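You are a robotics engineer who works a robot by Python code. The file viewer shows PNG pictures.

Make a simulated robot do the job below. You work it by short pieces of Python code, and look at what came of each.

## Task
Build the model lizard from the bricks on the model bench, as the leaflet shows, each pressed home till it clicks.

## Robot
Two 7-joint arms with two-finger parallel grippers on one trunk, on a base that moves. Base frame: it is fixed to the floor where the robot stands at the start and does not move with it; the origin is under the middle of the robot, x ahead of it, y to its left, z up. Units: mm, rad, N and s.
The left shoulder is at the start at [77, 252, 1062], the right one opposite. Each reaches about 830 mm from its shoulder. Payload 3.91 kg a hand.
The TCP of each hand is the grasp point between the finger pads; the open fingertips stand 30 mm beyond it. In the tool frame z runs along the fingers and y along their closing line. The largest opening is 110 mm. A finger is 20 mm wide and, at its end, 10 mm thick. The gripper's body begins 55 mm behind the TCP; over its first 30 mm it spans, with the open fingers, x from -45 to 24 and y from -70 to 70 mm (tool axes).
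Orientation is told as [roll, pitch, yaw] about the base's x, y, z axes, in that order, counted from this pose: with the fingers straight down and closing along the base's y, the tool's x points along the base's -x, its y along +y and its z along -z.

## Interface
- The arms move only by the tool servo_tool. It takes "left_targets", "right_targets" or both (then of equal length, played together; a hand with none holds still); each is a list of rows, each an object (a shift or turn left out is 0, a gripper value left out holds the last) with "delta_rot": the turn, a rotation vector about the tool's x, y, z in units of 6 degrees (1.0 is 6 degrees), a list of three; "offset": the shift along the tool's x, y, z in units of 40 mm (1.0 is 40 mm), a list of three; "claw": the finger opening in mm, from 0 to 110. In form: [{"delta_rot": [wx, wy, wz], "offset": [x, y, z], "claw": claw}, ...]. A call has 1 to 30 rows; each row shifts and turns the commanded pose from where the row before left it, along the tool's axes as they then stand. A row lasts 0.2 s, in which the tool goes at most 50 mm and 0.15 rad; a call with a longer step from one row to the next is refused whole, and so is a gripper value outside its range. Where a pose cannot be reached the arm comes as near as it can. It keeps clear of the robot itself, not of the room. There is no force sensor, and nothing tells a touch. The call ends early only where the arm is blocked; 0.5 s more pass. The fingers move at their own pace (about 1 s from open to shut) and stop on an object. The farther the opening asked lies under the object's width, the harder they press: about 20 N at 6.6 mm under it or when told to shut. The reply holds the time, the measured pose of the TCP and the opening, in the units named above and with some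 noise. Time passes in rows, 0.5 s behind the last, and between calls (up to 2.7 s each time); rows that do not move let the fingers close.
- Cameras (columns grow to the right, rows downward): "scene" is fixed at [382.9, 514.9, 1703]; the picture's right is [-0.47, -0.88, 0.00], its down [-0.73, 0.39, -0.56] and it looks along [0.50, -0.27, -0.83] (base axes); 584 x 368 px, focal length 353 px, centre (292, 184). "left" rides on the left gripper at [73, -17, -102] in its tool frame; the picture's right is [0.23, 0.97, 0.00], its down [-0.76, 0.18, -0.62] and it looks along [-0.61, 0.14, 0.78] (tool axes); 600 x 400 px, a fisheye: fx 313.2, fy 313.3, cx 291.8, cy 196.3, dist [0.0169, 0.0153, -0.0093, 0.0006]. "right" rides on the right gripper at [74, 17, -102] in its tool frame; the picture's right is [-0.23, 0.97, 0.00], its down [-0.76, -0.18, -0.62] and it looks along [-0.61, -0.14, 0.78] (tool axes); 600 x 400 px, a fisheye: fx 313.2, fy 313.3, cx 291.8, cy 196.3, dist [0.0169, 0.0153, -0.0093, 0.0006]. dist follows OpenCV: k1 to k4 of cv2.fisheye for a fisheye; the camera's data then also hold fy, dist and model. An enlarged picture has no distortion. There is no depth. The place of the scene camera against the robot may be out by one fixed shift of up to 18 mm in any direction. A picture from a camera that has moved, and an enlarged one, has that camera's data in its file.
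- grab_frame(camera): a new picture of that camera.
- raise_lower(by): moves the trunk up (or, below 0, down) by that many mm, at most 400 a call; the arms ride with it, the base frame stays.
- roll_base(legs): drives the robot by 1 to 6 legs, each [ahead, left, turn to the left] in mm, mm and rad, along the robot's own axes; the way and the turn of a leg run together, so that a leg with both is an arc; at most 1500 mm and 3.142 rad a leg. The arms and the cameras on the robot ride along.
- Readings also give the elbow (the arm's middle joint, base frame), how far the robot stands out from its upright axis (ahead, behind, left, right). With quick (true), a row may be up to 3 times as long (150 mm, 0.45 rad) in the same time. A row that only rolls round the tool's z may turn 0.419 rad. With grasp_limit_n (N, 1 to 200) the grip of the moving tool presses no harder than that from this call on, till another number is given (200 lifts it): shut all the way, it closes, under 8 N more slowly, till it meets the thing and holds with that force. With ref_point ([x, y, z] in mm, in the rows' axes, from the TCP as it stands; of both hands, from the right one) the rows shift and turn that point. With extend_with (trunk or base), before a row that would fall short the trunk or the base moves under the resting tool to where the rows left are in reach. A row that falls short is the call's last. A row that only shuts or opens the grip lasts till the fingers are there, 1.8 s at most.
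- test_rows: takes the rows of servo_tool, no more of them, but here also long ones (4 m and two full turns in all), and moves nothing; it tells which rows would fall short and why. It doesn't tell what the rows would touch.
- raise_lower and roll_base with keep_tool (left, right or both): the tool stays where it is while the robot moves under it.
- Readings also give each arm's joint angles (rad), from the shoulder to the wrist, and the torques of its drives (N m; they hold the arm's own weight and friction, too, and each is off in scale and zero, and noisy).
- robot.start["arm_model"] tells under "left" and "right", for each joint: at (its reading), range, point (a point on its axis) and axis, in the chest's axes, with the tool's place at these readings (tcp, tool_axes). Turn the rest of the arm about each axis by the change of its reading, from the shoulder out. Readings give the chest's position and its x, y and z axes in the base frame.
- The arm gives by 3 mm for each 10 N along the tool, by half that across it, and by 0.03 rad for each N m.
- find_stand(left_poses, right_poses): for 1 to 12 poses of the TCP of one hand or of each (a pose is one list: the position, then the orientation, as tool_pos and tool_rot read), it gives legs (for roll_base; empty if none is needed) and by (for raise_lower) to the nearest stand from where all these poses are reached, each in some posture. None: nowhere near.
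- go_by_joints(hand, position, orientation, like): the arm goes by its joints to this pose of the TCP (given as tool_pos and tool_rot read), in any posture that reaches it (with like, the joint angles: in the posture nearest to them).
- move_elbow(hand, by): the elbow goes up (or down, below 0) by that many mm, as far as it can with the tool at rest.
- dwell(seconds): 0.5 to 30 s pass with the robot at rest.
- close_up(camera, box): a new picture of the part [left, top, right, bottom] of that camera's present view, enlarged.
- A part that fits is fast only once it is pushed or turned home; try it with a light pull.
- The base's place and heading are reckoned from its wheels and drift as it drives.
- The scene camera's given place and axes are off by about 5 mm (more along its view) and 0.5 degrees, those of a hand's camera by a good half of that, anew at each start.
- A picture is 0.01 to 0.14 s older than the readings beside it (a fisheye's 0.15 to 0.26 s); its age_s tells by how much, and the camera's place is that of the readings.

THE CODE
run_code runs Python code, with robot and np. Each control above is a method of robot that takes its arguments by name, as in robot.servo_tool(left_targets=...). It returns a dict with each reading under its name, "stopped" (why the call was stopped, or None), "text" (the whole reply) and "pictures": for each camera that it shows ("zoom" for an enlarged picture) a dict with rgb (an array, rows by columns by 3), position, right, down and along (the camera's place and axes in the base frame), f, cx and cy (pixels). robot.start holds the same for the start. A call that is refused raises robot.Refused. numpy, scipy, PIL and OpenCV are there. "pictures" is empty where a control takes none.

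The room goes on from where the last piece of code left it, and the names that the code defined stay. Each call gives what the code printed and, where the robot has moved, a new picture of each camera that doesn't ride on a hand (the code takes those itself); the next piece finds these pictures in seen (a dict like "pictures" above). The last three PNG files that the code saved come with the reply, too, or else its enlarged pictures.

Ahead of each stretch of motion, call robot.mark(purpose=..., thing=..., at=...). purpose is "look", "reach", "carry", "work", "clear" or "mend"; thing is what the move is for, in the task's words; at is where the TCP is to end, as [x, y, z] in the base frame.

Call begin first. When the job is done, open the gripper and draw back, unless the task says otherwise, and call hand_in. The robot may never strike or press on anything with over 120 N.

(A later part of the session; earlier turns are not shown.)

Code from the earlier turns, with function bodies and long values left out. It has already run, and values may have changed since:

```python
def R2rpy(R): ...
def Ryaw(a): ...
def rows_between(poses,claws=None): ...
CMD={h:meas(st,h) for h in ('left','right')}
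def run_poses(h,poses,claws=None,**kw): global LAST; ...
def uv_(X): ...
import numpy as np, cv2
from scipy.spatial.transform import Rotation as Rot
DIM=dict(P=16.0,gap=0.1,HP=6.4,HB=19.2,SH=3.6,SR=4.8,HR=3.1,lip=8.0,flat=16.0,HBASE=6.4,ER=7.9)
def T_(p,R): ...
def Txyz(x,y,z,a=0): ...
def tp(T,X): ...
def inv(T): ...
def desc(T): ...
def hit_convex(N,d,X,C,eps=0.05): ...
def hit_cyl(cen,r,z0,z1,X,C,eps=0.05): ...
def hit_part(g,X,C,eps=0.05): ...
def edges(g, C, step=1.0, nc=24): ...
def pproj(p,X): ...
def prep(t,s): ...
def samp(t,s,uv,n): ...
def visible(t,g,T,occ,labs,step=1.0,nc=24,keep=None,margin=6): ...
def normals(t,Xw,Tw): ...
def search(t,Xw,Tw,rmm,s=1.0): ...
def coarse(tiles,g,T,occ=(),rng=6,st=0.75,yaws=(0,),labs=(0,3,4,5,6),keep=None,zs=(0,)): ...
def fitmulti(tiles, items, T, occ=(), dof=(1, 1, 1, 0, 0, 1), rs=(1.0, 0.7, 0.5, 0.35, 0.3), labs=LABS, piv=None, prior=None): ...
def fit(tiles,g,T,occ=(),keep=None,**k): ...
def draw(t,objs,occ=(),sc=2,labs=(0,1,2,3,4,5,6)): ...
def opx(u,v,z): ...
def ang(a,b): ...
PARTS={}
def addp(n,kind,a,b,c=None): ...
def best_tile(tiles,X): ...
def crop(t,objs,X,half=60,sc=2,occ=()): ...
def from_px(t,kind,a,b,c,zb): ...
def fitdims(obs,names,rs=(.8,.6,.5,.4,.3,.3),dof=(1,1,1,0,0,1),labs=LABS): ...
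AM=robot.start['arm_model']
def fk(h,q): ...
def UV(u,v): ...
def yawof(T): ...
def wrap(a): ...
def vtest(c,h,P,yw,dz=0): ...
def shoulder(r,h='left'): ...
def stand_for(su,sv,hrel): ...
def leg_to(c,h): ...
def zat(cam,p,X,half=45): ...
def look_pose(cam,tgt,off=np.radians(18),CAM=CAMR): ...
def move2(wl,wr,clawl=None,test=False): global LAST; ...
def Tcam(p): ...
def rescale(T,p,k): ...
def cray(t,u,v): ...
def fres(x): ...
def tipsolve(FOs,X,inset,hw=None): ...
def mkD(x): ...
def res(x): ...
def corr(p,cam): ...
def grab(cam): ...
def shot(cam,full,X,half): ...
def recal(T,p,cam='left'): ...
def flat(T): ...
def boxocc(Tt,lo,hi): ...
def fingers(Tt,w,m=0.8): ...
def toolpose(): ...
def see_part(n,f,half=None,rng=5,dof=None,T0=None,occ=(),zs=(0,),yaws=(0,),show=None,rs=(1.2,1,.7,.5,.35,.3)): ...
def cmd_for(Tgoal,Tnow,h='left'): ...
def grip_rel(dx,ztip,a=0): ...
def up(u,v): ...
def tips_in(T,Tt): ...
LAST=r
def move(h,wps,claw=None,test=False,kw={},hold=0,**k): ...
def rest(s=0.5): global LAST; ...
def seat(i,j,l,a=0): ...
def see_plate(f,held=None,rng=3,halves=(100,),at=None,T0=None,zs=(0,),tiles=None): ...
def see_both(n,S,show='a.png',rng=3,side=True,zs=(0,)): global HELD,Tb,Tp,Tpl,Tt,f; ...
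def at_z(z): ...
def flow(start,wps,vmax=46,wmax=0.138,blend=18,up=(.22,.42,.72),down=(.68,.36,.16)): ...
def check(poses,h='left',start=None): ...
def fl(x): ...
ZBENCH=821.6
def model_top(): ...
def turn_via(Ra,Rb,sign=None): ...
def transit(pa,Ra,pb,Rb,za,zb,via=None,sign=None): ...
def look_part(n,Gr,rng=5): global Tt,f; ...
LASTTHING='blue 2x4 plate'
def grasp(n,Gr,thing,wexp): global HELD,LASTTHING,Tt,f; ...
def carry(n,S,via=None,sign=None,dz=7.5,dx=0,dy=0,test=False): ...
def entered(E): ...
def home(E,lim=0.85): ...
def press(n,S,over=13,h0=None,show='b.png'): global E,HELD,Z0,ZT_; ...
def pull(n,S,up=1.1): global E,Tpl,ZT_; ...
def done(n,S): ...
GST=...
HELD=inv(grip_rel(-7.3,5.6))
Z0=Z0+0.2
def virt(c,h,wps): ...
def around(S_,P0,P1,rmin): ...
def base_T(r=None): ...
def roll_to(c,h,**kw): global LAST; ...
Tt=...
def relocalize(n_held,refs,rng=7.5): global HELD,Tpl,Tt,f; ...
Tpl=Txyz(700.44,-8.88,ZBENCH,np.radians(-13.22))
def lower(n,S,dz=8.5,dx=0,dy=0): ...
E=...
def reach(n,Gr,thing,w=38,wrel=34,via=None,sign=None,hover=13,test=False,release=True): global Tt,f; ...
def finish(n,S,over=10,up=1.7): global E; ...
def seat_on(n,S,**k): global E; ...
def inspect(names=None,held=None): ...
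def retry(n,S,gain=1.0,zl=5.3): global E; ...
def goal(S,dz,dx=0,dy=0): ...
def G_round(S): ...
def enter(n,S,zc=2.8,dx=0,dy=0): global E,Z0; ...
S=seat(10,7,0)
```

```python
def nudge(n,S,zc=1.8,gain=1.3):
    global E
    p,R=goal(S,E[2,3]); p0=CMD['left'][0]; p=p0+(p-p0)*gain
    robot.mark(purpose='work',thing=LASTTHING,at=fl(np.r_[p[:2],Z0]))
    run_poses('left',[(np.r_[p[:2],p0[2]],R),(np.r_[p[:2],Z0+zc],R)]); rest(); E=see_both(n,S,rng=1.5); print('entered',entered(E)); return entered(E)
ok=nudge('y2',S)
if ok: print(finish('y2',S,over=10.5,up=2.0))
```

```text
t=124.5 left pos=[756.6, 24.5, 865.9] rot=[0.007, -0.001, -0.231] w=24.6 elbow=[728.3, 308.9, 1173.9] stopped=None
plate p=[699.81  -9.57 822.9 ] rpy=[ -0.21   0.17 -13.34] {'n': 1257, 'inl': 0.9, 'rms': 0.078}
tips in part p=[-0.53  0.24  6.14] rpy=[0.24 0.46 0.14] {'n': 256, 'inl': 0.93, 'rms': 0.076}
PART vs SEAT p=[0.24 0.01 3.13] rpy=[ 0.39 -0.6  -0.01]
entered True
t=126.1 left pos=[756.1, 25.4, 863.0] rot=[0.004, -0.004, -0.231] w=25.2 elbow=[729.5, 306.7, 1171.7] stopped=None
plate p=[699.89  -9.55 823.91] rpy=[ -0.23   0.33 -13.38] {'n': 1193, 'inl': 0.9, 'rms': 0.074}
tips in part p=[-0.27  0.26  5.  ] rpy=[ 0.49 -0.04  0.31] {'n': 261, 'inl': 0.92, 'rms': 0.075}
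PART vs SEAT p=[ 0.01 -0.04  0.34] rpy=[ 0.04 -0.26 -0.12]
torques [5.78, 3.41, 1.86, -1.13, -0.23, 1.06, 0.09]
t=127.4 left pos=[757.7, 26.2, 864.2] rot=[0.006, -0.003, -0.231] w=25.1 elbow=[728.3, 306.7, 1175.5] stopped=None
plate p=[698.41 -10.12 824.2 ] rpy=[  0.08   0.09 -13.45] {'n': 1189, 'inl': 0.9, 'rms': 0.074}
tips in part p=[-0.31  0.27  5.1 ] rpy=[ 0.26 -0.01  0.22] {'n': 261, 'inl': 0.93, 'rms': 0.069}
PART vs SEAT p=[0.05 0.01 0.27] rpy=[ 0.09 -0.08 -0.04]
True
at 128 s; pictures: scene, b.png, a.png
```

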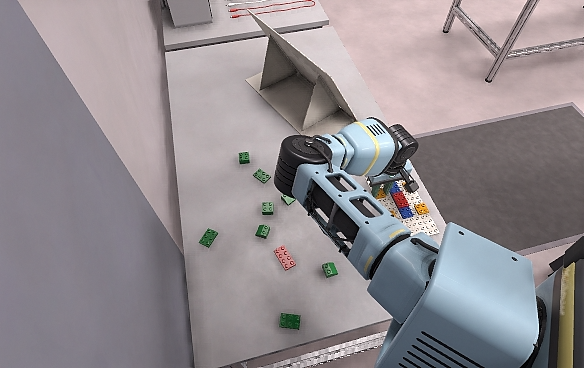

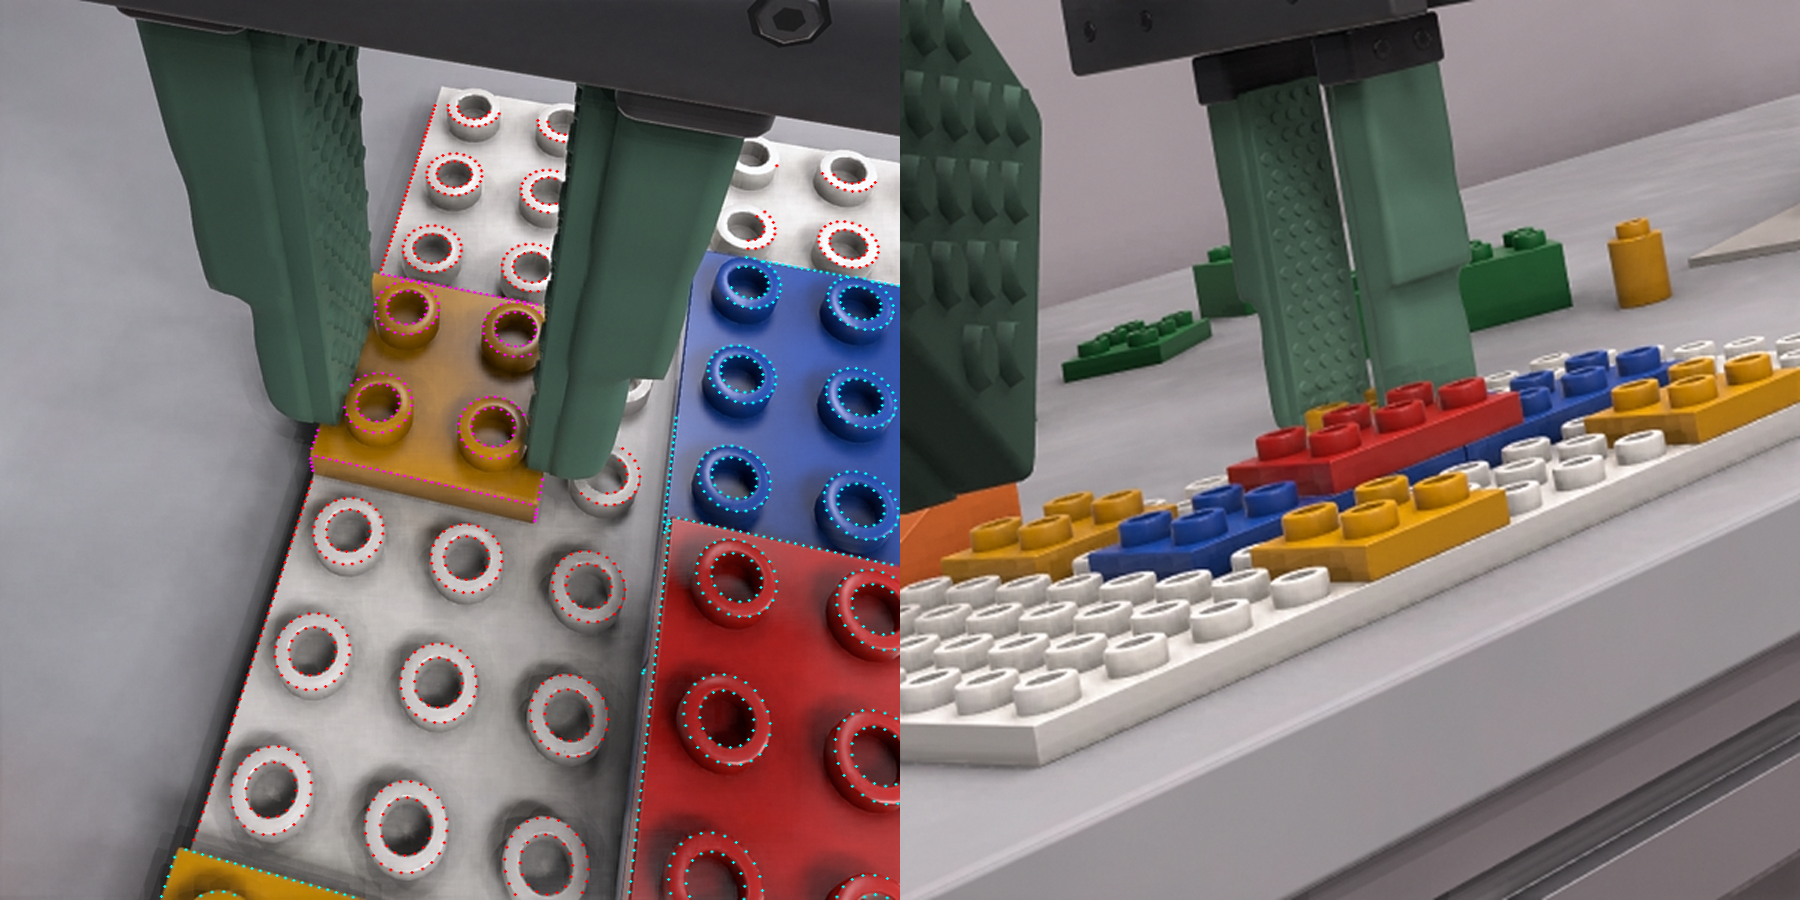

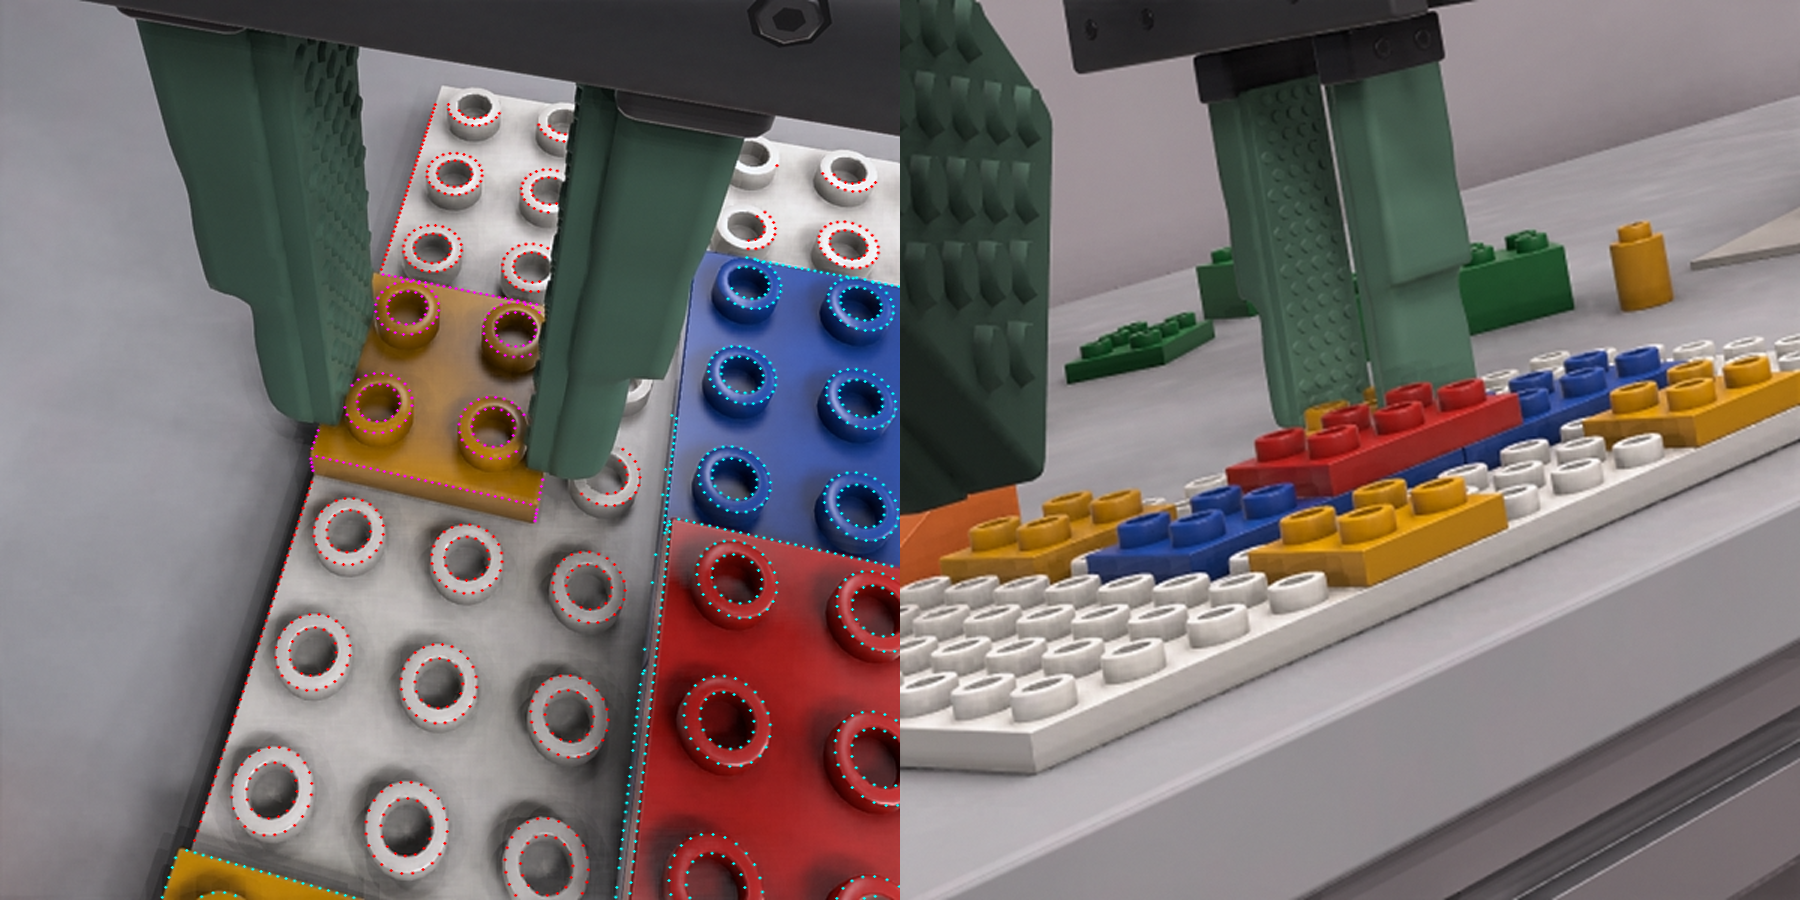

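```python
def chestT(r=None):
    r=r or LAST; A=np.array(r['chest axes']).T; U,_,Vt=np.linalg.svd(A); return T_(r['chest position'],U@Vt)
def fkj(q,h='left'):
    m=AM[h]; T=np.eye(4); pts=[]; axs=[]
    for k in range(7):
        a=np.array(m['axis'][k]); a=a/np.linalg.norm(a); p=np.array(m['point'][k]); pts.append(tp(T,p)); axs.append(T[:3,:3]@a)
        R=Rot.from_rotvec(a*(q[k]-m['at'][k])).as_matrix(); T=T@T_(p-R@p,R)
    U,_,Vt=np.linalg.svd(np.array(m['tool_axes']).T); T=T@T_(m['tcp'],U@Vt)
    J=np.array([np.r_[np.cross(a,T[:3,3]-p)/1000,a] for a,p in zip(axs,pts)]).T
    return T,J,pts
def sim(q,poses,C=None,Wq=np.ones(7)):
    C=chestT() if C is None else C; q=np.array(q,float); out=[]; Ci=inv(C)
    T,_,_=fkj(q); prev=C@T; prev=(prev[:3,3],prev[:3,:3])
    for p,R in poses:
        n=int(max(np.linalg.norm(p-prev[0])/8,Rot.from_matrix(prev[1].T@R).magnitude()/.04))+1; rv=Rot.from_matrix(prev[1].T@R).as_rotvec()
        for k in range(1,n+1):
            Tg=Ci@T_(prev[0]+(p-prev[0])*k/n,prev[1]@Rot.from_rotvec(rv*k/n).as_matrix())
            for _ in range(2):
                T,J,pts=fkj(q); e=np.r_[(Tg[:3,3]-T[:3,3])/1000,Rot.from_matrix(Tg[:3,:3]@T[:3,:3].T).as_rotvec()]
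                JW=J*Wq; q=q+Wq*(JW.T@np.linalg.solve(JW@JW.T+1e-6*np.eye(6),e))
            out.append((q.copy(),tp(C,fkj(q)[2][3])))
        prev=(p,R)
    return out
q0=[1.361,0.96,-1.553,1.751,1.262,-1.304,1.66]
o=sim(q0,[(np.array([657,-50,898.]),Ryaw(-.23)),(np.array([930,408,898.]),Ryaw(-.423)),(np.array([929.9,408.5,871.4]),Ryaw(-.423))]); print(o[-1][0].round(3),o[-1][1].round(),'seen [1.246,1.712,-1.827,1.143,2.056,-0.899,-0.113] [686,460,1242]')
o=sim([1.246,1.712,-1.827,1.143,2.056,-0.899,-0.113],[(np.array([926,408,898.]),Ryaw(-.423)),(np.array([756,26,898.]),Ryaw(-.23)),(np.array([755.7,26,872.3]),Ryaw(-.23))]); print(o[-1][0].round(3),o[-1][1].round(),'seen [1.342,1.201,-1.541,1.682,1.358,-1.213,1.349] [730,311,1179]')
o=sim([1.496,0.998,-1.55,1.571,1.417,-1.346,1.417],[(np.array([736,-67,863.]),Ryaw(-.23)),(np.array([736,-67,898.]),Ryaw(-.23)),(np.array([854,444,898.]),Ryaw(.18)),(np.array([853.8,444.2,871]),Ryaw(.18))]); print(o[-1][0].round(3),o[-1][1].round(),'seen [1.346,1.936,-1.972,1.477,1.888,-0.794,0.616] [638,515,1272]')
print(LAST['text'])
for n,yw in (('gp3',-35),('gp2',-54),('gp1',-68),('gp4',-78),('gs3',-99),('red24',2),('gs2',44)):
    P=PARTS[n]['T'][:3,3]; v=around((-78,319),CMD['left'][0],P,250); R=Ryaw(np.radians(yw))
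    o=sim(LAST['left_joint angles'],[(np.r_[CMD['left'][0][:2],898],CMD['left'][1]),(np.r_[v,898],Ryaw(np.radians((yw-13)/2))),(np.r_[P[:2],898],R),(np.r_[P[:2],858],R)])
    print(n,max(uv_(e)[1] for _,e in o),o[-1][0].round(2),o[-1][1].round())
```

```text
[ 1.293  1.706 -1.875  1.134  2.045 -0.905 -0.112] [ 684.  460. 1240.] seen [1.246,1.712,-1.827,1.143,2.056,-0.899,-0.113] [686,460,1242]
[ 1.308  1.205 -1.501  1.686  1.35  -1.218  1.345] [ 728.  312. 1175.] seen [1.342,1.201,-1.541,1.682,1.358,-1.213,1.349] [730,311,1179]
[ 1.37   1.941 -1.981  1.48   1.867 -0.803  0.627] [ 637.  516. 1268.] seen [1.346,1.936,-1.972,1.477,1.888,-0.794,0.616] [638,515,1272]
time: 127.9
left_tool_pos: [757.8, 25.7, 864.6]
left_tool_rot: [0.006, -0.003, -0.231]
left_gripper_width: 25.1
left_joint angles: [1.323, 1.19, -1.536, 1.663, 1.349, -1.201, 1.344]
left_joint torques: [13.78, 6.34, 8.62, 0.5, 0.04, 0.28, 0.05]
left_elbow: [727.0, 306.0, 1173.6]
right_tool_pos: [352.6, -348.5, 932.3]
right_tool_rot: [-0.003, -0.988, 0.497]
right_gripper_width: 110.1
right_joint angles: [0.948, 0.368, -0.604, 1.215, 1.567, -1.316, -1.234]
right_joint torques: [11.97, 1.01, 4.49, 3.71, 1.03, 0.25, -0.02]
right_elbow: [-19.4, -217.2, 1021.3]
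trunk travel left (down, up): [-494.0, 21.0]
robot x, y, heading: [172.7, 176.4, -1.06]
stands out: [616.0, 280.0, 615.0, 433.0]
chest position: [172.2, 174.5, 1244.8]
chest axes: [[0.4764, -0.8526, -0.2146], [0.873, 0.4878, 0.0], [0.1047, -0.1874, 0.9767]]
gp3 632.0 [ 1.24  2.24 -2.37  2.39  0.61 -0.56  1.  ] [ 556.  565. 1322.]
gp2 615.0 [ 1.5   1.93 -2.18  1.24  2.07 -0.8  -0.81] [ 634.  520. 1251.]
gp1 514.0 [ 1.17  1.38 -1.58  0.79  1.95 -1.07 -0.82] [ 719.  371. 1187.]
gp4 442.0 [ 1.23  1.02 -1.74  2.37  0.89 -1.36  1.15] [ 717.  266. 1130.]
gs3 593.0 [ 1.1   1.83 -1.85  2.37  0.89 -0.82  0.12] [ 665.  484. 1271.]
red24 613.0 [ 1.17  2.   -1.92  2.07  1.3  -0.65  1.26] [ 628.  519. 1297.]
gs2 604.0 [ 1.23  1.91 -1.88  1.72  1.67 -0.72  1.56] [ 648.  504. 1277.]
at 128 s; pictures: none, as the robot has not moved
```

```python
def check(poses,h='left',start=None):
    t=robot.test_rows(**{h+'_targets':rows_between([CMD[h]]+poses[:30])})['text']
    if 'every row' not in t: raise RuntimeError(t)
    o=sim(LAST['left_joint angles'],poses); ev_=max(uv_(e)[1] for _,e in o); print('elbow v max',ev_,'q end',o[-1][0].round(2))
    if ev_>638: raise RuntimeError('elbow near wall')
def sh_uv(): return tuple(uv_(shoulder(LAST)))
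GA=grip_rel(0,DIM['HP']+0.6,-np.pi/2); GBm=grip_rel(-2.5,DIM['HP']+0.6)
via=around(sh_uv(),CMD['left'][0],PARTS['gp3']['T'][:3,3],255)
ok=reach('gp3',GA,'first green 2x3 plate',w=54,via=via)
```

```text
elbow v max 631.0 q end [ 1.21  2.29 -2.32  2.42  0.67 -0.57  0.93]
t=128.5 left pos=[754.7, 25.4, 862.8] rot=[0.006, -0.005, -0.231] w=33.7 elbow=[728.0, 307.3, 1173.8] stopped=None
t=131.8 left pos=[568.1, 424.0, 870.1] rot=[-0.004, -0.005, -0.617] w=53.7 elbow=[543.2, 571.7, 1331.5] stopped=None
elbow uv [ -9. 635.] q [1.223, 2.283, -2.332, 2.41, 0.672, -0.564, 0.923]
gp3 p=[568.   423.76 823.09] rpy=[ 0.    0.   54.76] {'n': 456, 'inl': 0.81, 'rms': 0.101} moved [0.7 0.5 1.5]
tips in part p=[7.100e-01 1.000e-02 1.831e+01] rpy=[ -0.17  -0.17 -90.22]
at 132 s; pictures: scene, a.png
```

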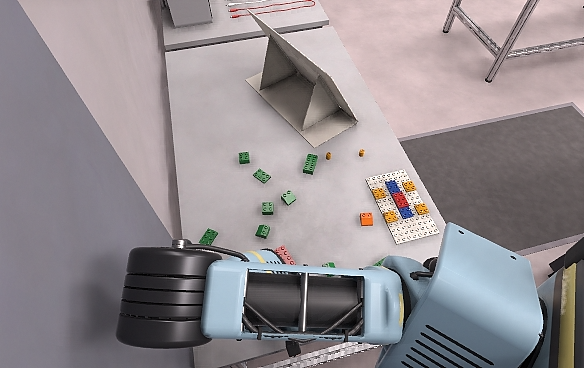

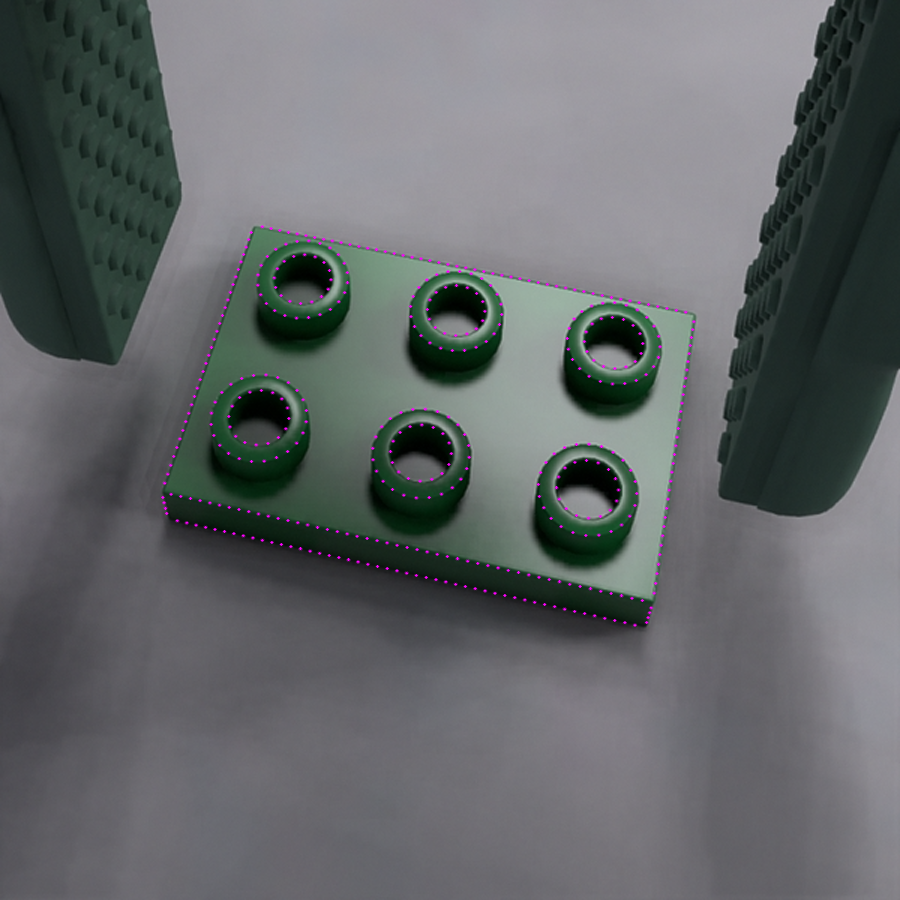

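```python
def check(poses,h='left',start=None):
    t=robot.test_rows(**{h+'_targets':rows_between([CMD[h]]+poses[:30])})['text']
    if 'every row' not in t: raise RuntimeError(t)
    o=sim(LAST['left_joint angles'],poses); ev_=max(uv_(e)[1] for _,e in o); print('elbow v max',ev_,'q end',o[-1][0].round(2))
    if ev_>642: raise RuntimeError('elbow near wall')
S=seat(5,2.5,1,np.pi/2)
if grasp('gp3',GA,'first green 2x3 plate',40.8):
    via=around(sh_uv(),CMD['left'][0],tp(Tpl,S[:3,3]),260)
    ok=seat_on('gp3',S,via=via,dy=1.2,dz=9)
```

```text
t=133.7 left pos=[568.8, 422.9, 857.8] rot=[0.002, 0.002, -0.612] w=40.7 elbow=[550.1, 571.9, 1318.7] stopped=None
tips in part p=[ 0.22 -0.34  6.77] rpy=[ -0.25  -0.96 -90.04] {'n': 386, 'inl': 0.86, 'rms': 0.098}
elbow v max 637.0 q end [ 1.38  1.04 -1.58  1.84  1.25 -1.28  1.68]
t=137.3 left pos=[660.8, -24.6, 879.7] rot=[-0.008, -0.019, -0.231] w=40.7 elbow=[725.4, 261.9, 1166.1] stopped=None
q [1.37, 1.049, -1.571, 1.852, 1.244, -1.285, 1.681]
plate p=[700.6  -10.94 822.06] rpy=[ -0.18   0.09 -13.38] {'n': 1668, 'inl': 0.9, 'rms': 0.072}
tips in part p=[ 0.29 -0.34  6.74] rpy=[ 3.200e-01  6.000e-02 -8.997e+01] {'n': 386, 'inl': 0.87, 'rms': 0.094}
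PART vs SEAT p=[-0.42  2.79  9.85] rpy=[-1.19  0.53  0.13]
t=138.2 left pos=[663.9, -26.7, 877.3] rot=[0.0, 0.007, -0.231] w=40.7 elbow=[726.0, 261.5, 1162.6] stopped=None
plate p=[700.2   -9.48 821.88] rpy=[ -0.11   0.1  -13.44] {'n': 1606, 'inl': 0.91, 'rms': 0.072}
tips in part p=[ 0.28 -0.37  6.69] rpy=[  0.41   0.12 -89.92] {'n': 386, 'inl': 0.87, 'rms': 0.092}
PART vs SEAT p=[-0.15 -0.07  6.94] rpy=[0.2  0.24 0.1 ]
t=139.6 left pos=[664.1, -27.6, 874.5] rot=[0.0, 0.005, -0.23] w=40.7 elbow=[724.6, 257.8, 1164.2] stopped=None
plate p=[701.44 -10.01 822.33] rpy=[ -0.09   0.12 -13.32] {'n': 1551, 'inl': 0.91, 'rms': 0.072}
tips in part p=[ 0.27 -0.35  6.73] rpy=[ 3.300e-01  6.000e-02 -8.992e+01] {'n': 386, 'inl': 0.89, 'rms': 0.093}
PART vs SEAT p=[-0.01  0.08  3.87] rpy=[ 0.24  0.14 -0.01]
entered True
at 140 s; pictures: scene, b.png, a.png
```

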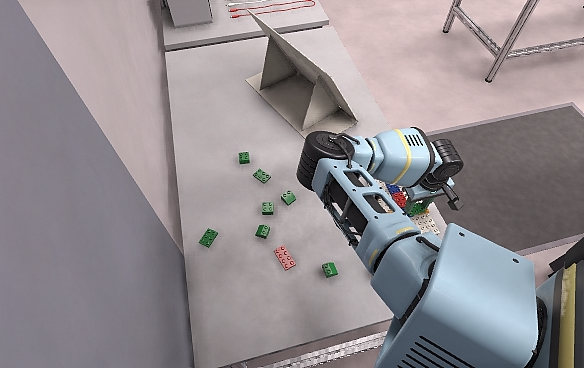

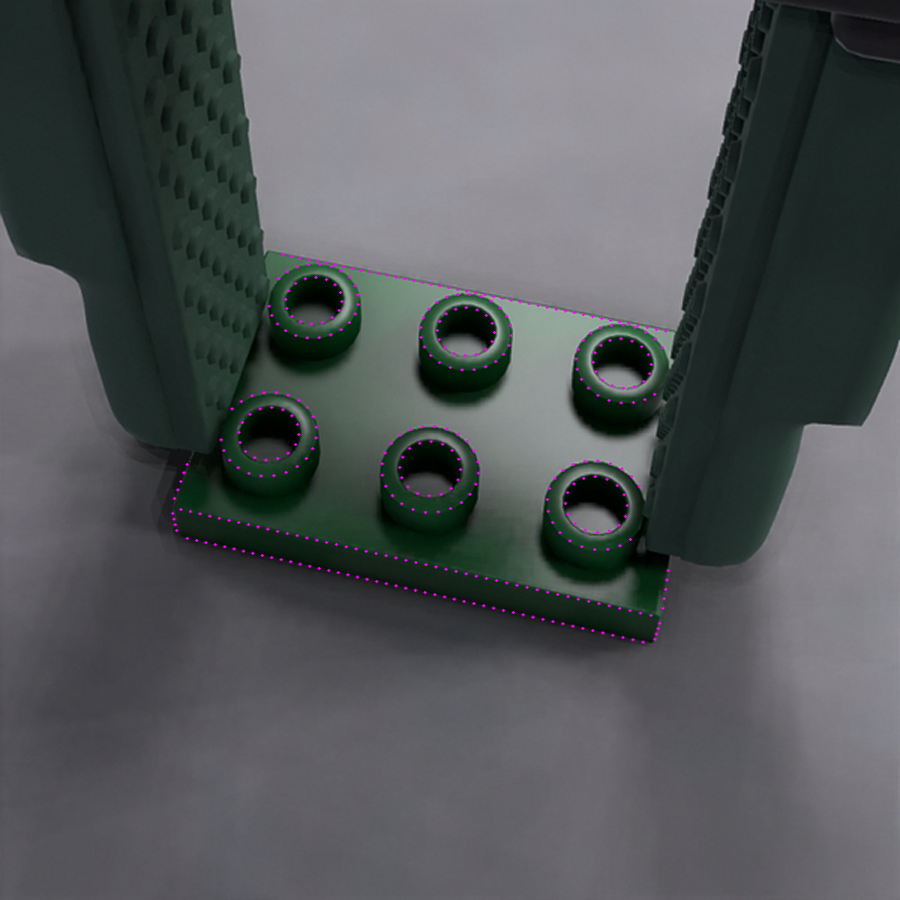

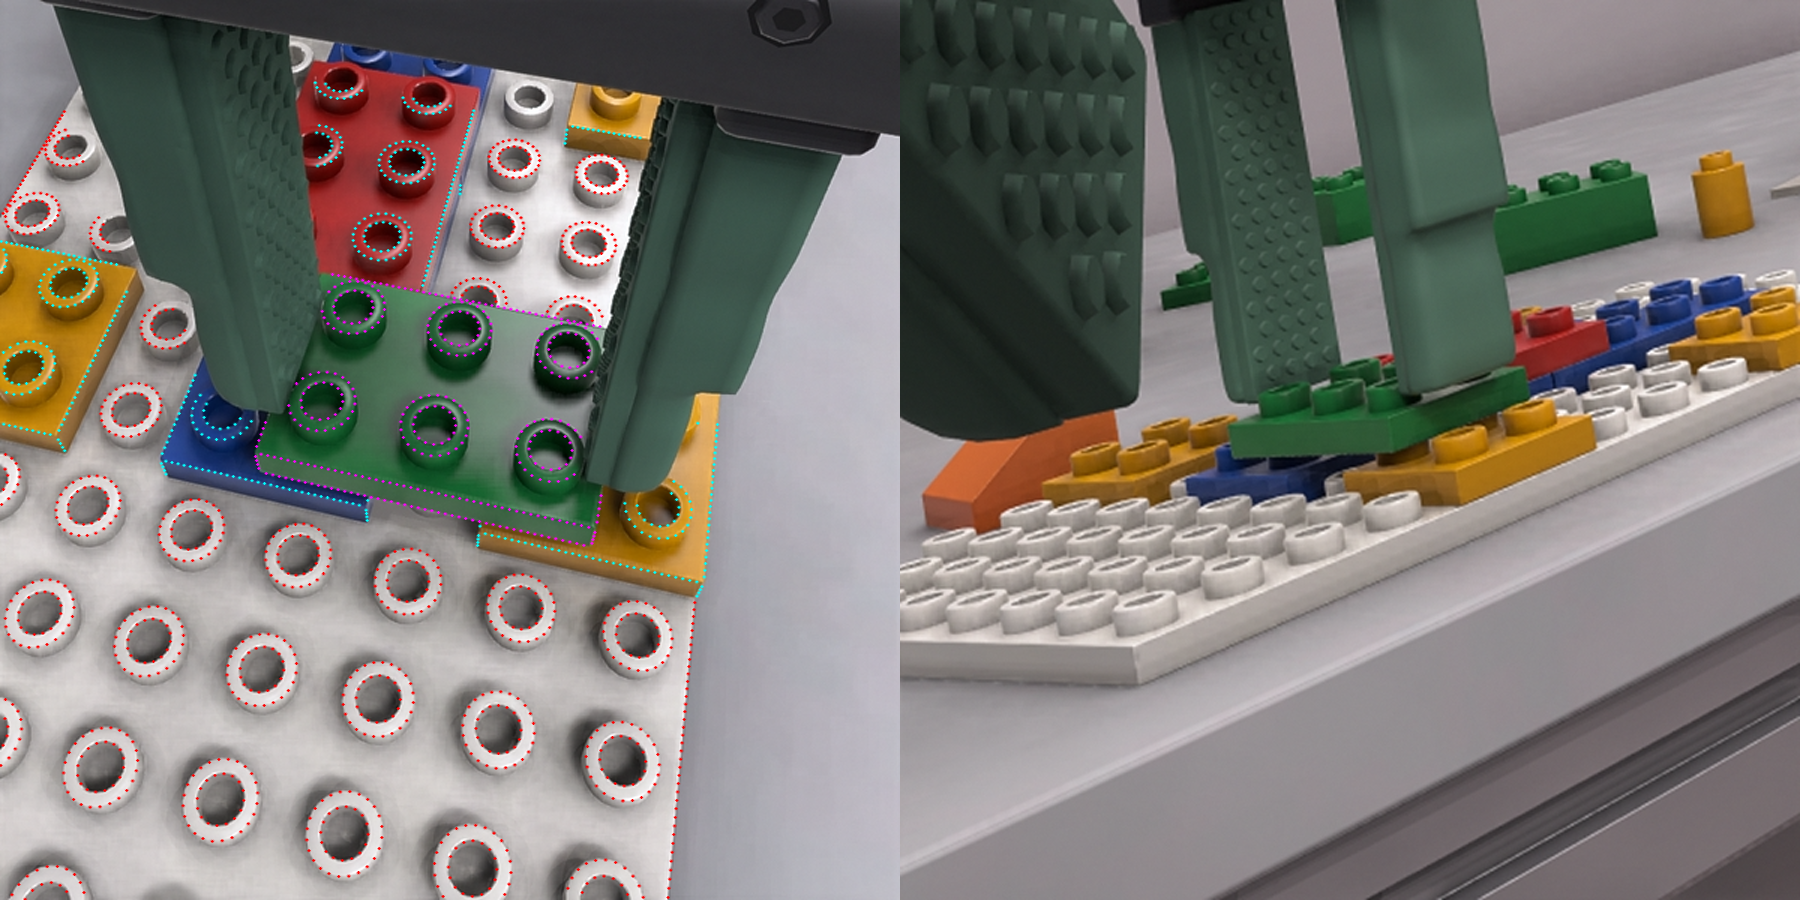

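```python
def carry(n,S,via=None,sign=None,dz=7.5,dx=0,dy=0,test=False):
    Tg=Tpl@S@Txyz(dx,dy,dz)@inv(HELD); pb,Rb=cmd_for(Tg,Tt); pa,Ra=CMD['left']
    if np.degrees(np.arccos(-HELD[2,2]))<1.5:   # keep the hand upright
        Rb=Ryaw(R2rpy(Rb)[2]); pb=pb+(Tpl@S@Txyz(dx,dy,dz))[:3,3]-(Tg[:3,3]+Rb@HELD[:3,3])
    drop=HELD[2,3]
    za=max(ZBENCH+24+20+drop,pa[2]+30); zb=max(model_top()+drop+18,pb[2]+18,za-5)
    za=max(za,(za+zb)/2-10)
    path=flow(CMD['left'],transit(pa,Ra,pb,Rb,za,zb,via,sign)); check(path)
    if test: print('ok',len(path)); return
    robot.mark(purpose='carry',thing=LASTTHING,at=fl(pb))
    r=run_poses('left',path); print('q',r['left_joint angles']); rest()
    return see_both(n,S,rng=5.4)
PARTS['gp4']['T']=PARTS['gp4']['T']@Txyz(0,0,0,np.pi); print(desc(PARTS['gp4']['T']))
if finish('gp3',S,over=10.5,up=2.0): ok=reach('gp4',GBm,'second green 2x3 plate',w=38,wrel=48)
```

```text
p=[490.7  72.6 821.5] rpy=[  0.     0.   -78.01]
t=141.1 left pos=[664.1, -26.5, 869.5] rot=[0.001, -0.001, -0.229] w=40.8 elbow=[724.7, 258.8, 1158.3] stopped=None
plate p=[699.33 -10.59 822.4 ] rpy=[ -0.12  -0.   -13.34] {'n': 1428, 'inl': 0.92, 'rms': 0.072}
tips in part p=[ 0.23 -0.35  4.92] rpy=[  0.41   0.16 -89.96] {'n': 386, 'inl': 0.92, 'rms': 0.094}
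PART vs SEAT p=[-0.02 -0.03  0.47] rpy=[-0.05  0.18  0.07]
torques [7.04, 1.99, 3.37, -1.41, -0.37, 1.31, 0.14]
t=142.5 left pos=[663.5, -27.3, 869.5] rot=[0.0, 0.003, -0.231] w=40.7 elbow=[725.9, 259.1, 1160.1] stopped=None
plate p=[699.96 -10.23 821.47] rpy=[ -0.18   0.14 -13.36] {'n': 1427, 'inl': 0.92, 'rms': 0.073}
tips in part p=[ 0.28 -0.28  5.09] rpy=[  0.29   0.19 -90.  ] {'n': 386, 'inl': 0.91, 'rms': 0.096}
PART vs SEAT p=[-0.01 -0.1   0.33] rpy=[-0.01  0.06  0.1 ]
elbow v max 396.0 q end [ 1.29  1.03 -1.78  2.4   0.92 -1.36  1.17]
t=143.5 left pos=[662.3, -26.9, 871.0] rot=[0.0, 0.003, -0.231] w=47.5 elbow=[723.4, 258.1, 1158.2] stopped=None
t=146.5 left pos=[492.1, 76.5, 871.5] rot=[0.002, 0.0, -1.36] w=37.8 elbow=[718.9, 263.7, 1143.5] stopped=None
elbow uv [236. 378.] q [1.306, 1.035, -1.789, 2.41, 0.92, -1.358, 1.176]
gp4 p=[490.27  74.47 822.48] rpy=[  0.     0.   -77.84] {'n': 444, 'inl': 0.95, 'rms': 0.075} moved [-0.4  1.9  0.9]
tips in part p=[-1.94  2.07 20.25] rpy=[ 0.07 -0.13 -0.08]
at 147 s; pictures: scene, b.png, a.png
```

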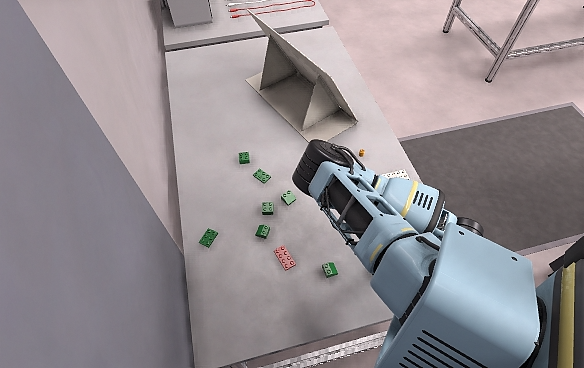

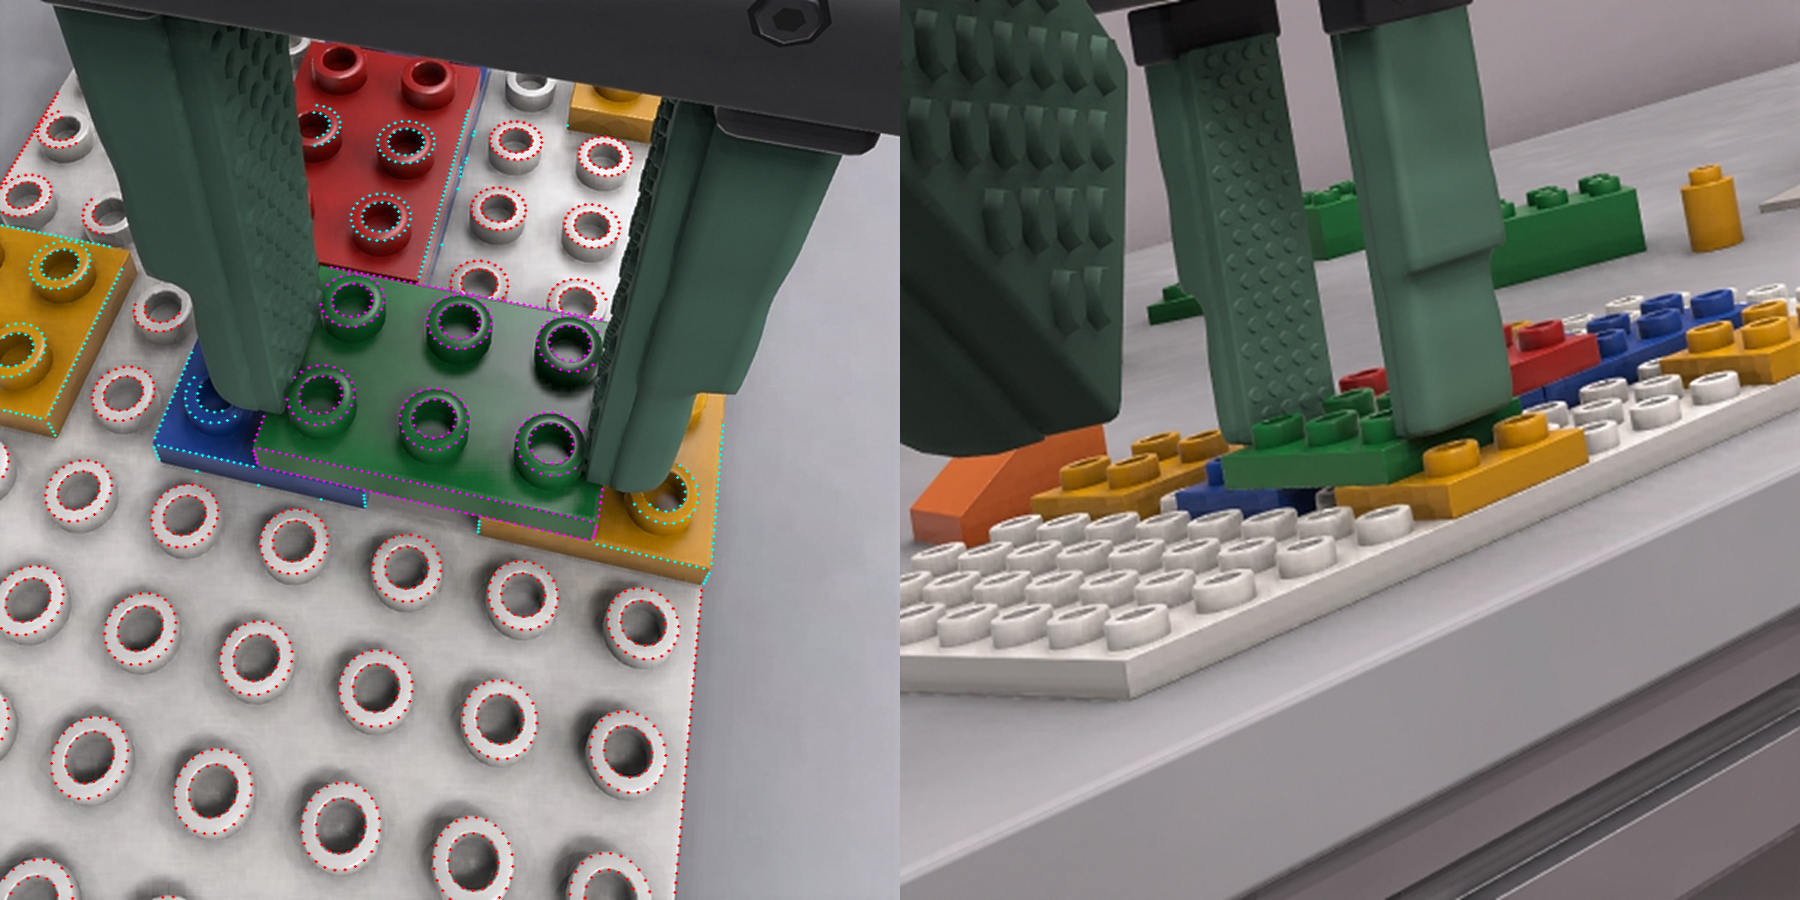

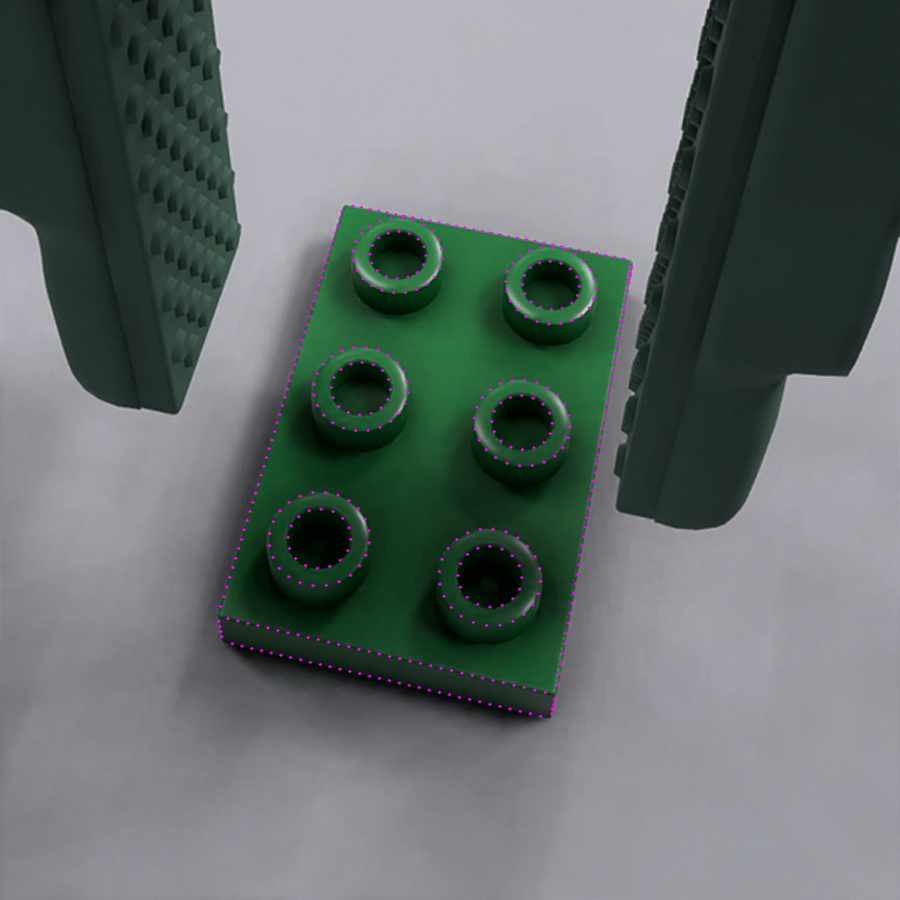

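```python
GBm=grip_rel(-2.0,DIM['HP']+0.3)
S=seat(5,5.5,1,-np.pi/2)
if grasp('gp4',GBm,'second green 2x3 plate',24.6):
    E=carry('gp4',S,dz=9.5,dx=-1.2,dy=-1.2)
```

```text
t=148.2 left pos=[489.1, 76.1, 857.6] rot=[0.0, 0.0, -1.36] w=24.5 elbow=[718.5, 264.1, 1137.9] stopped=None
tips in part p=[-2.03  0.21  6.16] rpy=[ 0.09 -0.22 -0.09] {'n': 355, 'inl': 0.92, 'rms': 0.077}
elbow v max 423.0 q end [ 1.47  1.19 -1.73  1.94  1.28 -1.2   0.07]
t=150.4 left pos=[675.2, 22.8, 879.3] rot=[0.002, -0.007, -1.807] w=24.5 elbow=[728.5, 303.1, 1191.1] stopped=None
q [1.461, 1.19, -1.723, 1.937, 1.278, -1.192, 0.065]
plate p=[699.89  -9.43 821.86] rpy=[  0.1    0.12 -13.35] {'n': 1799, 'inl': 0.93, 'rms': 0.078}
tips in part p=[-1.8   0.26  5.97] rpy=[ 0.24 -0.07 -0.04] {'n': 357, 'inl': 0.89, 'rms': 0.073}
PART vs SEAT p=[-0.47 -1.04  9.45] rpy=[ 0.12 -0.32 -0.19]
at 151 s; pictures: scene, b.png, a.png
```

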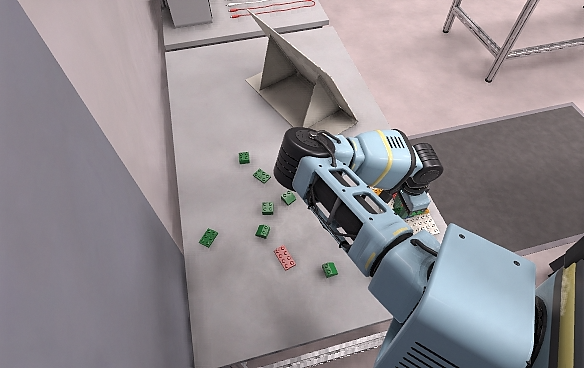

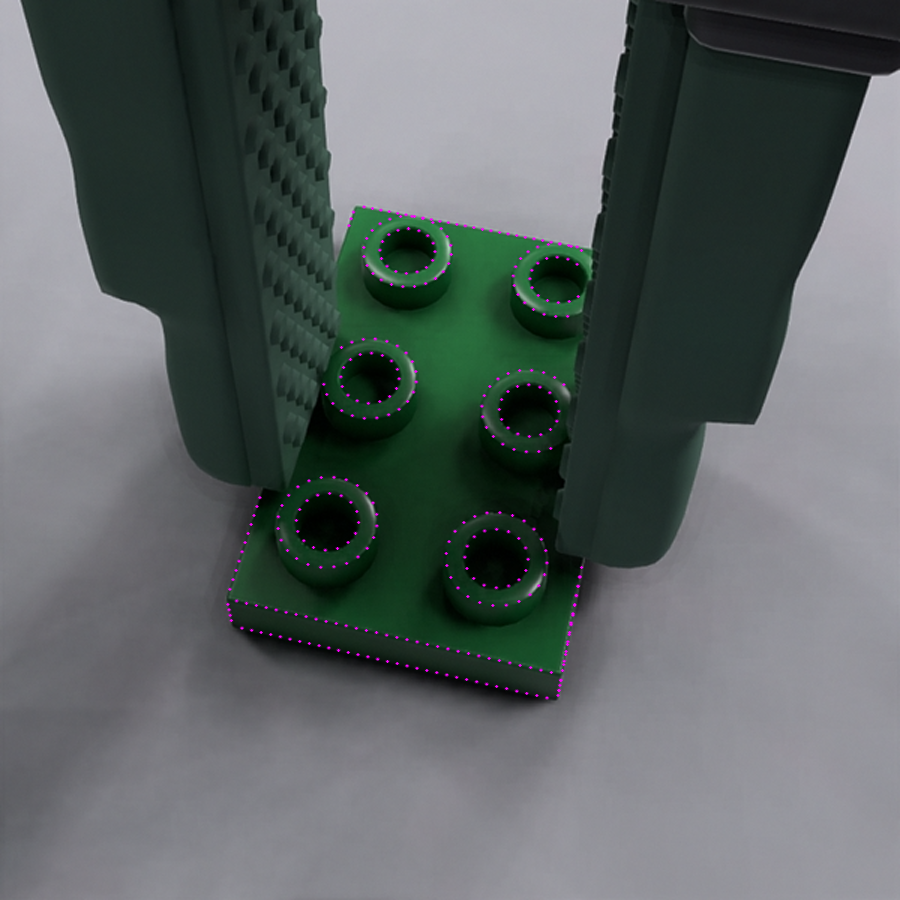

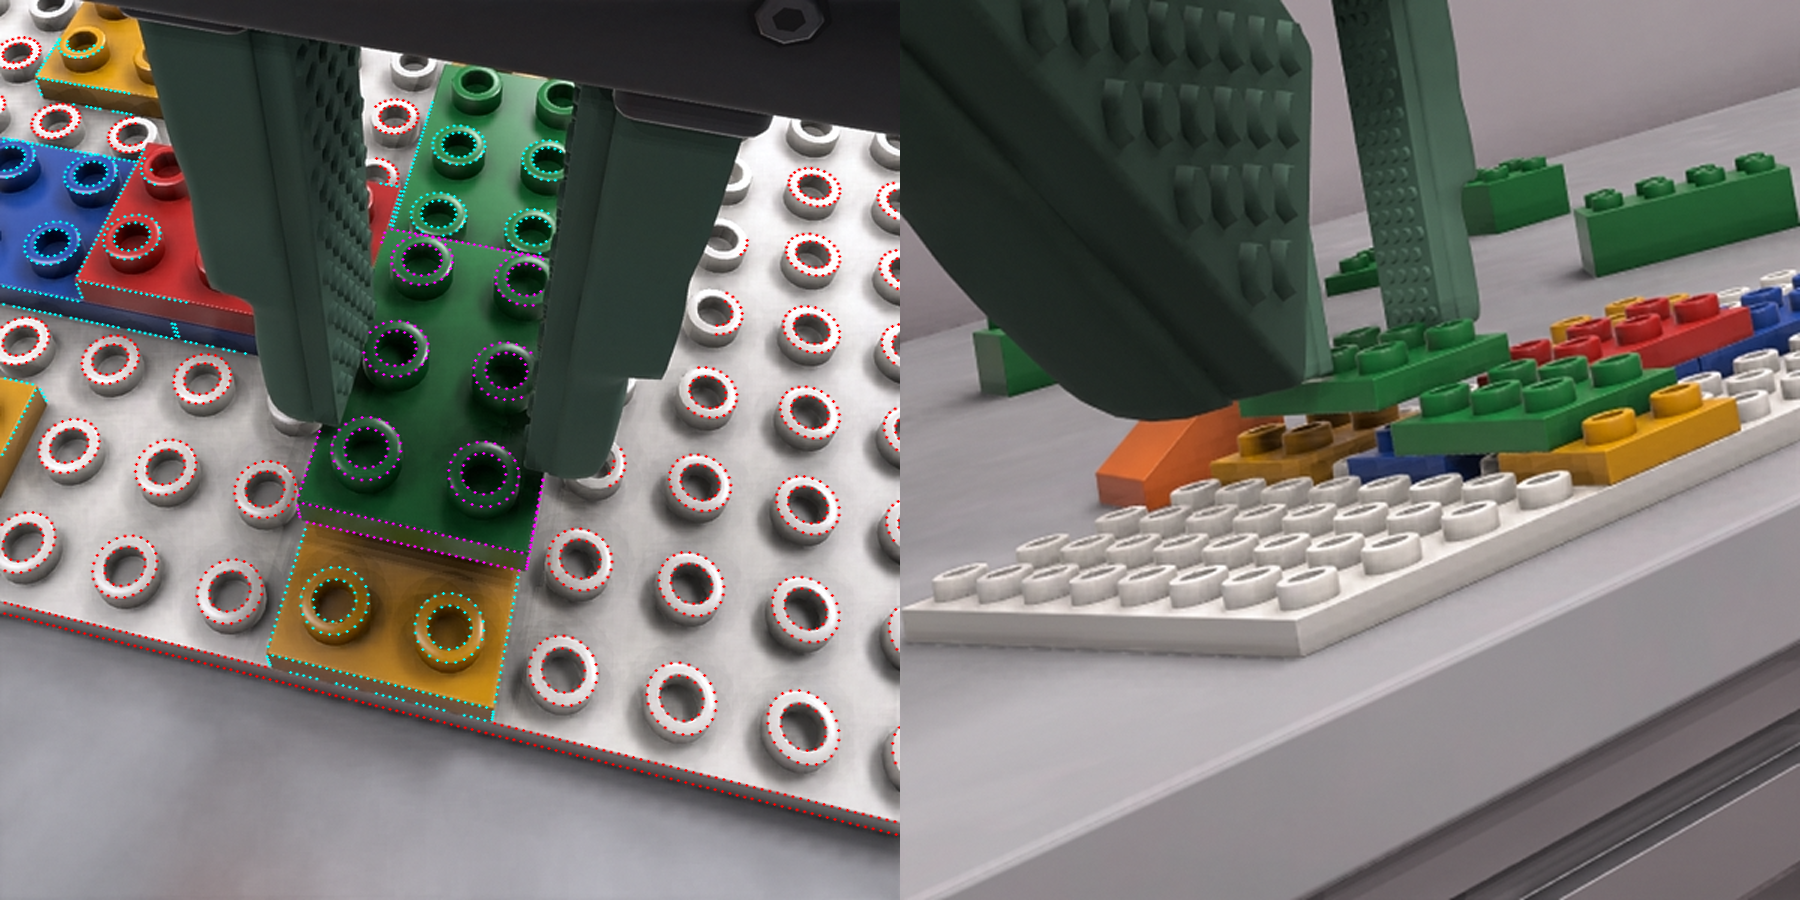

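```python
def set_and_finish(n,S,over=10.5,up=2.0,**k):
    global E
    E=enter(n,S,**k); ok=entered(E); print('entered',ok)
    if not ok and E[2,3]<4.4 and np.hypot(E[0,3],E[1,3])<0.75: ok=nudge(n,S)
    return ok and finish(n,S,over=over,up=up)
print(set_and_finish('gp4',S))
```

```text
t=151.4 left pos=[674.9, 21.5, 876.6] rot=[0.002, -0.007, -1.807] w=24.5 elbow=[726.4, 298.7, 1187.5] stopped=None
plate p=[700.45  -9.5  822.16] rpy=[  0.27   0.06 -13.35] {'n': 1747, 'inl': 0.93, 'rms': 0.077}
tips in part p=[-1.74  0.23  5.75] rpy=[ 0.19  0.33 -0.05] {'n': 357, 'inl': 0.88, 'rms': 0.074}
PART vs SEAT p=[ 0.72 -0.19  6.58] rpy=[ 0.13 -0.83 -0.21]
t=152.9 left pos=[675.1, 22.7, 874.0] rot=[0.002, -0.007, -1.806] w=24.5 elbow=[728.2, 299.7, 1190.2] stopped=None
plate p=[699.29 -10.18 821.83] rpy=[  0.1    0.03 -13.24] {'n': 1670, 'inl': 0.92, 'rms': 0.076}
tips in part p=[-1.8   0.26  5.95] rpy=[ 0.23  0.39 -0.05] {'n': 356, 'inl': 0.91, 'rms': 0.07}
PART vs SEAT p=[-0.01  0.02  3.73] rpy=[ 0.14 -0.73 -0.15]
entered True
t=154.5 left pos=[674.9, 21.7, 869.5] rot=[0.005, -0.008, -1.808] w=24.6 elbow=[729.4, 298.2, 1185.1] stopped=None
plate p=[700.39  -8.99 821.67] rpy=[  0.17   0.12 -13.26] {'n': 1580, 'inl': 0.92, 'rms': 0.076}
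tips in part p=[-1.44  0.24  4.63] rpy=[ 0.24 -0.63 -0.25] {'n': 359, 'inl': 0.81, 'rms': 0.079}
PART vs SEAT p=[-0.3   0.07  0.77] rpy=[ 0.21  0.09 -0.05]
torques [5.19, 3.01, 1.92, -0.5, -0.32, 0.73, 0.07]
t=155.9 left pos=[675.2, 23.1, 869.2] rot=[0.003, -0.007, -1.809] w=24.6 elbow=[729.0, 300.2, 1184.6] stopped=None
plate p=[701.32  -9.66 823.47] rpy=[  0.16   0.21 -13.33] {'n': 1577, 'inl': 0.92, 'rms': 0.077}
tips in part p=[-1.52  0.25  4.8 ] rpy=[ 0.2  -0.49 -0.26] {'n': 358, 'inl': 0.85, 'rms': 0.08}
PART vs SEAT p=[-0.23  0.06  0.63] rpy=[ 0.23  0.11 -0.04]
True
at 156 s; pictures: scene, b.png, a.png
```

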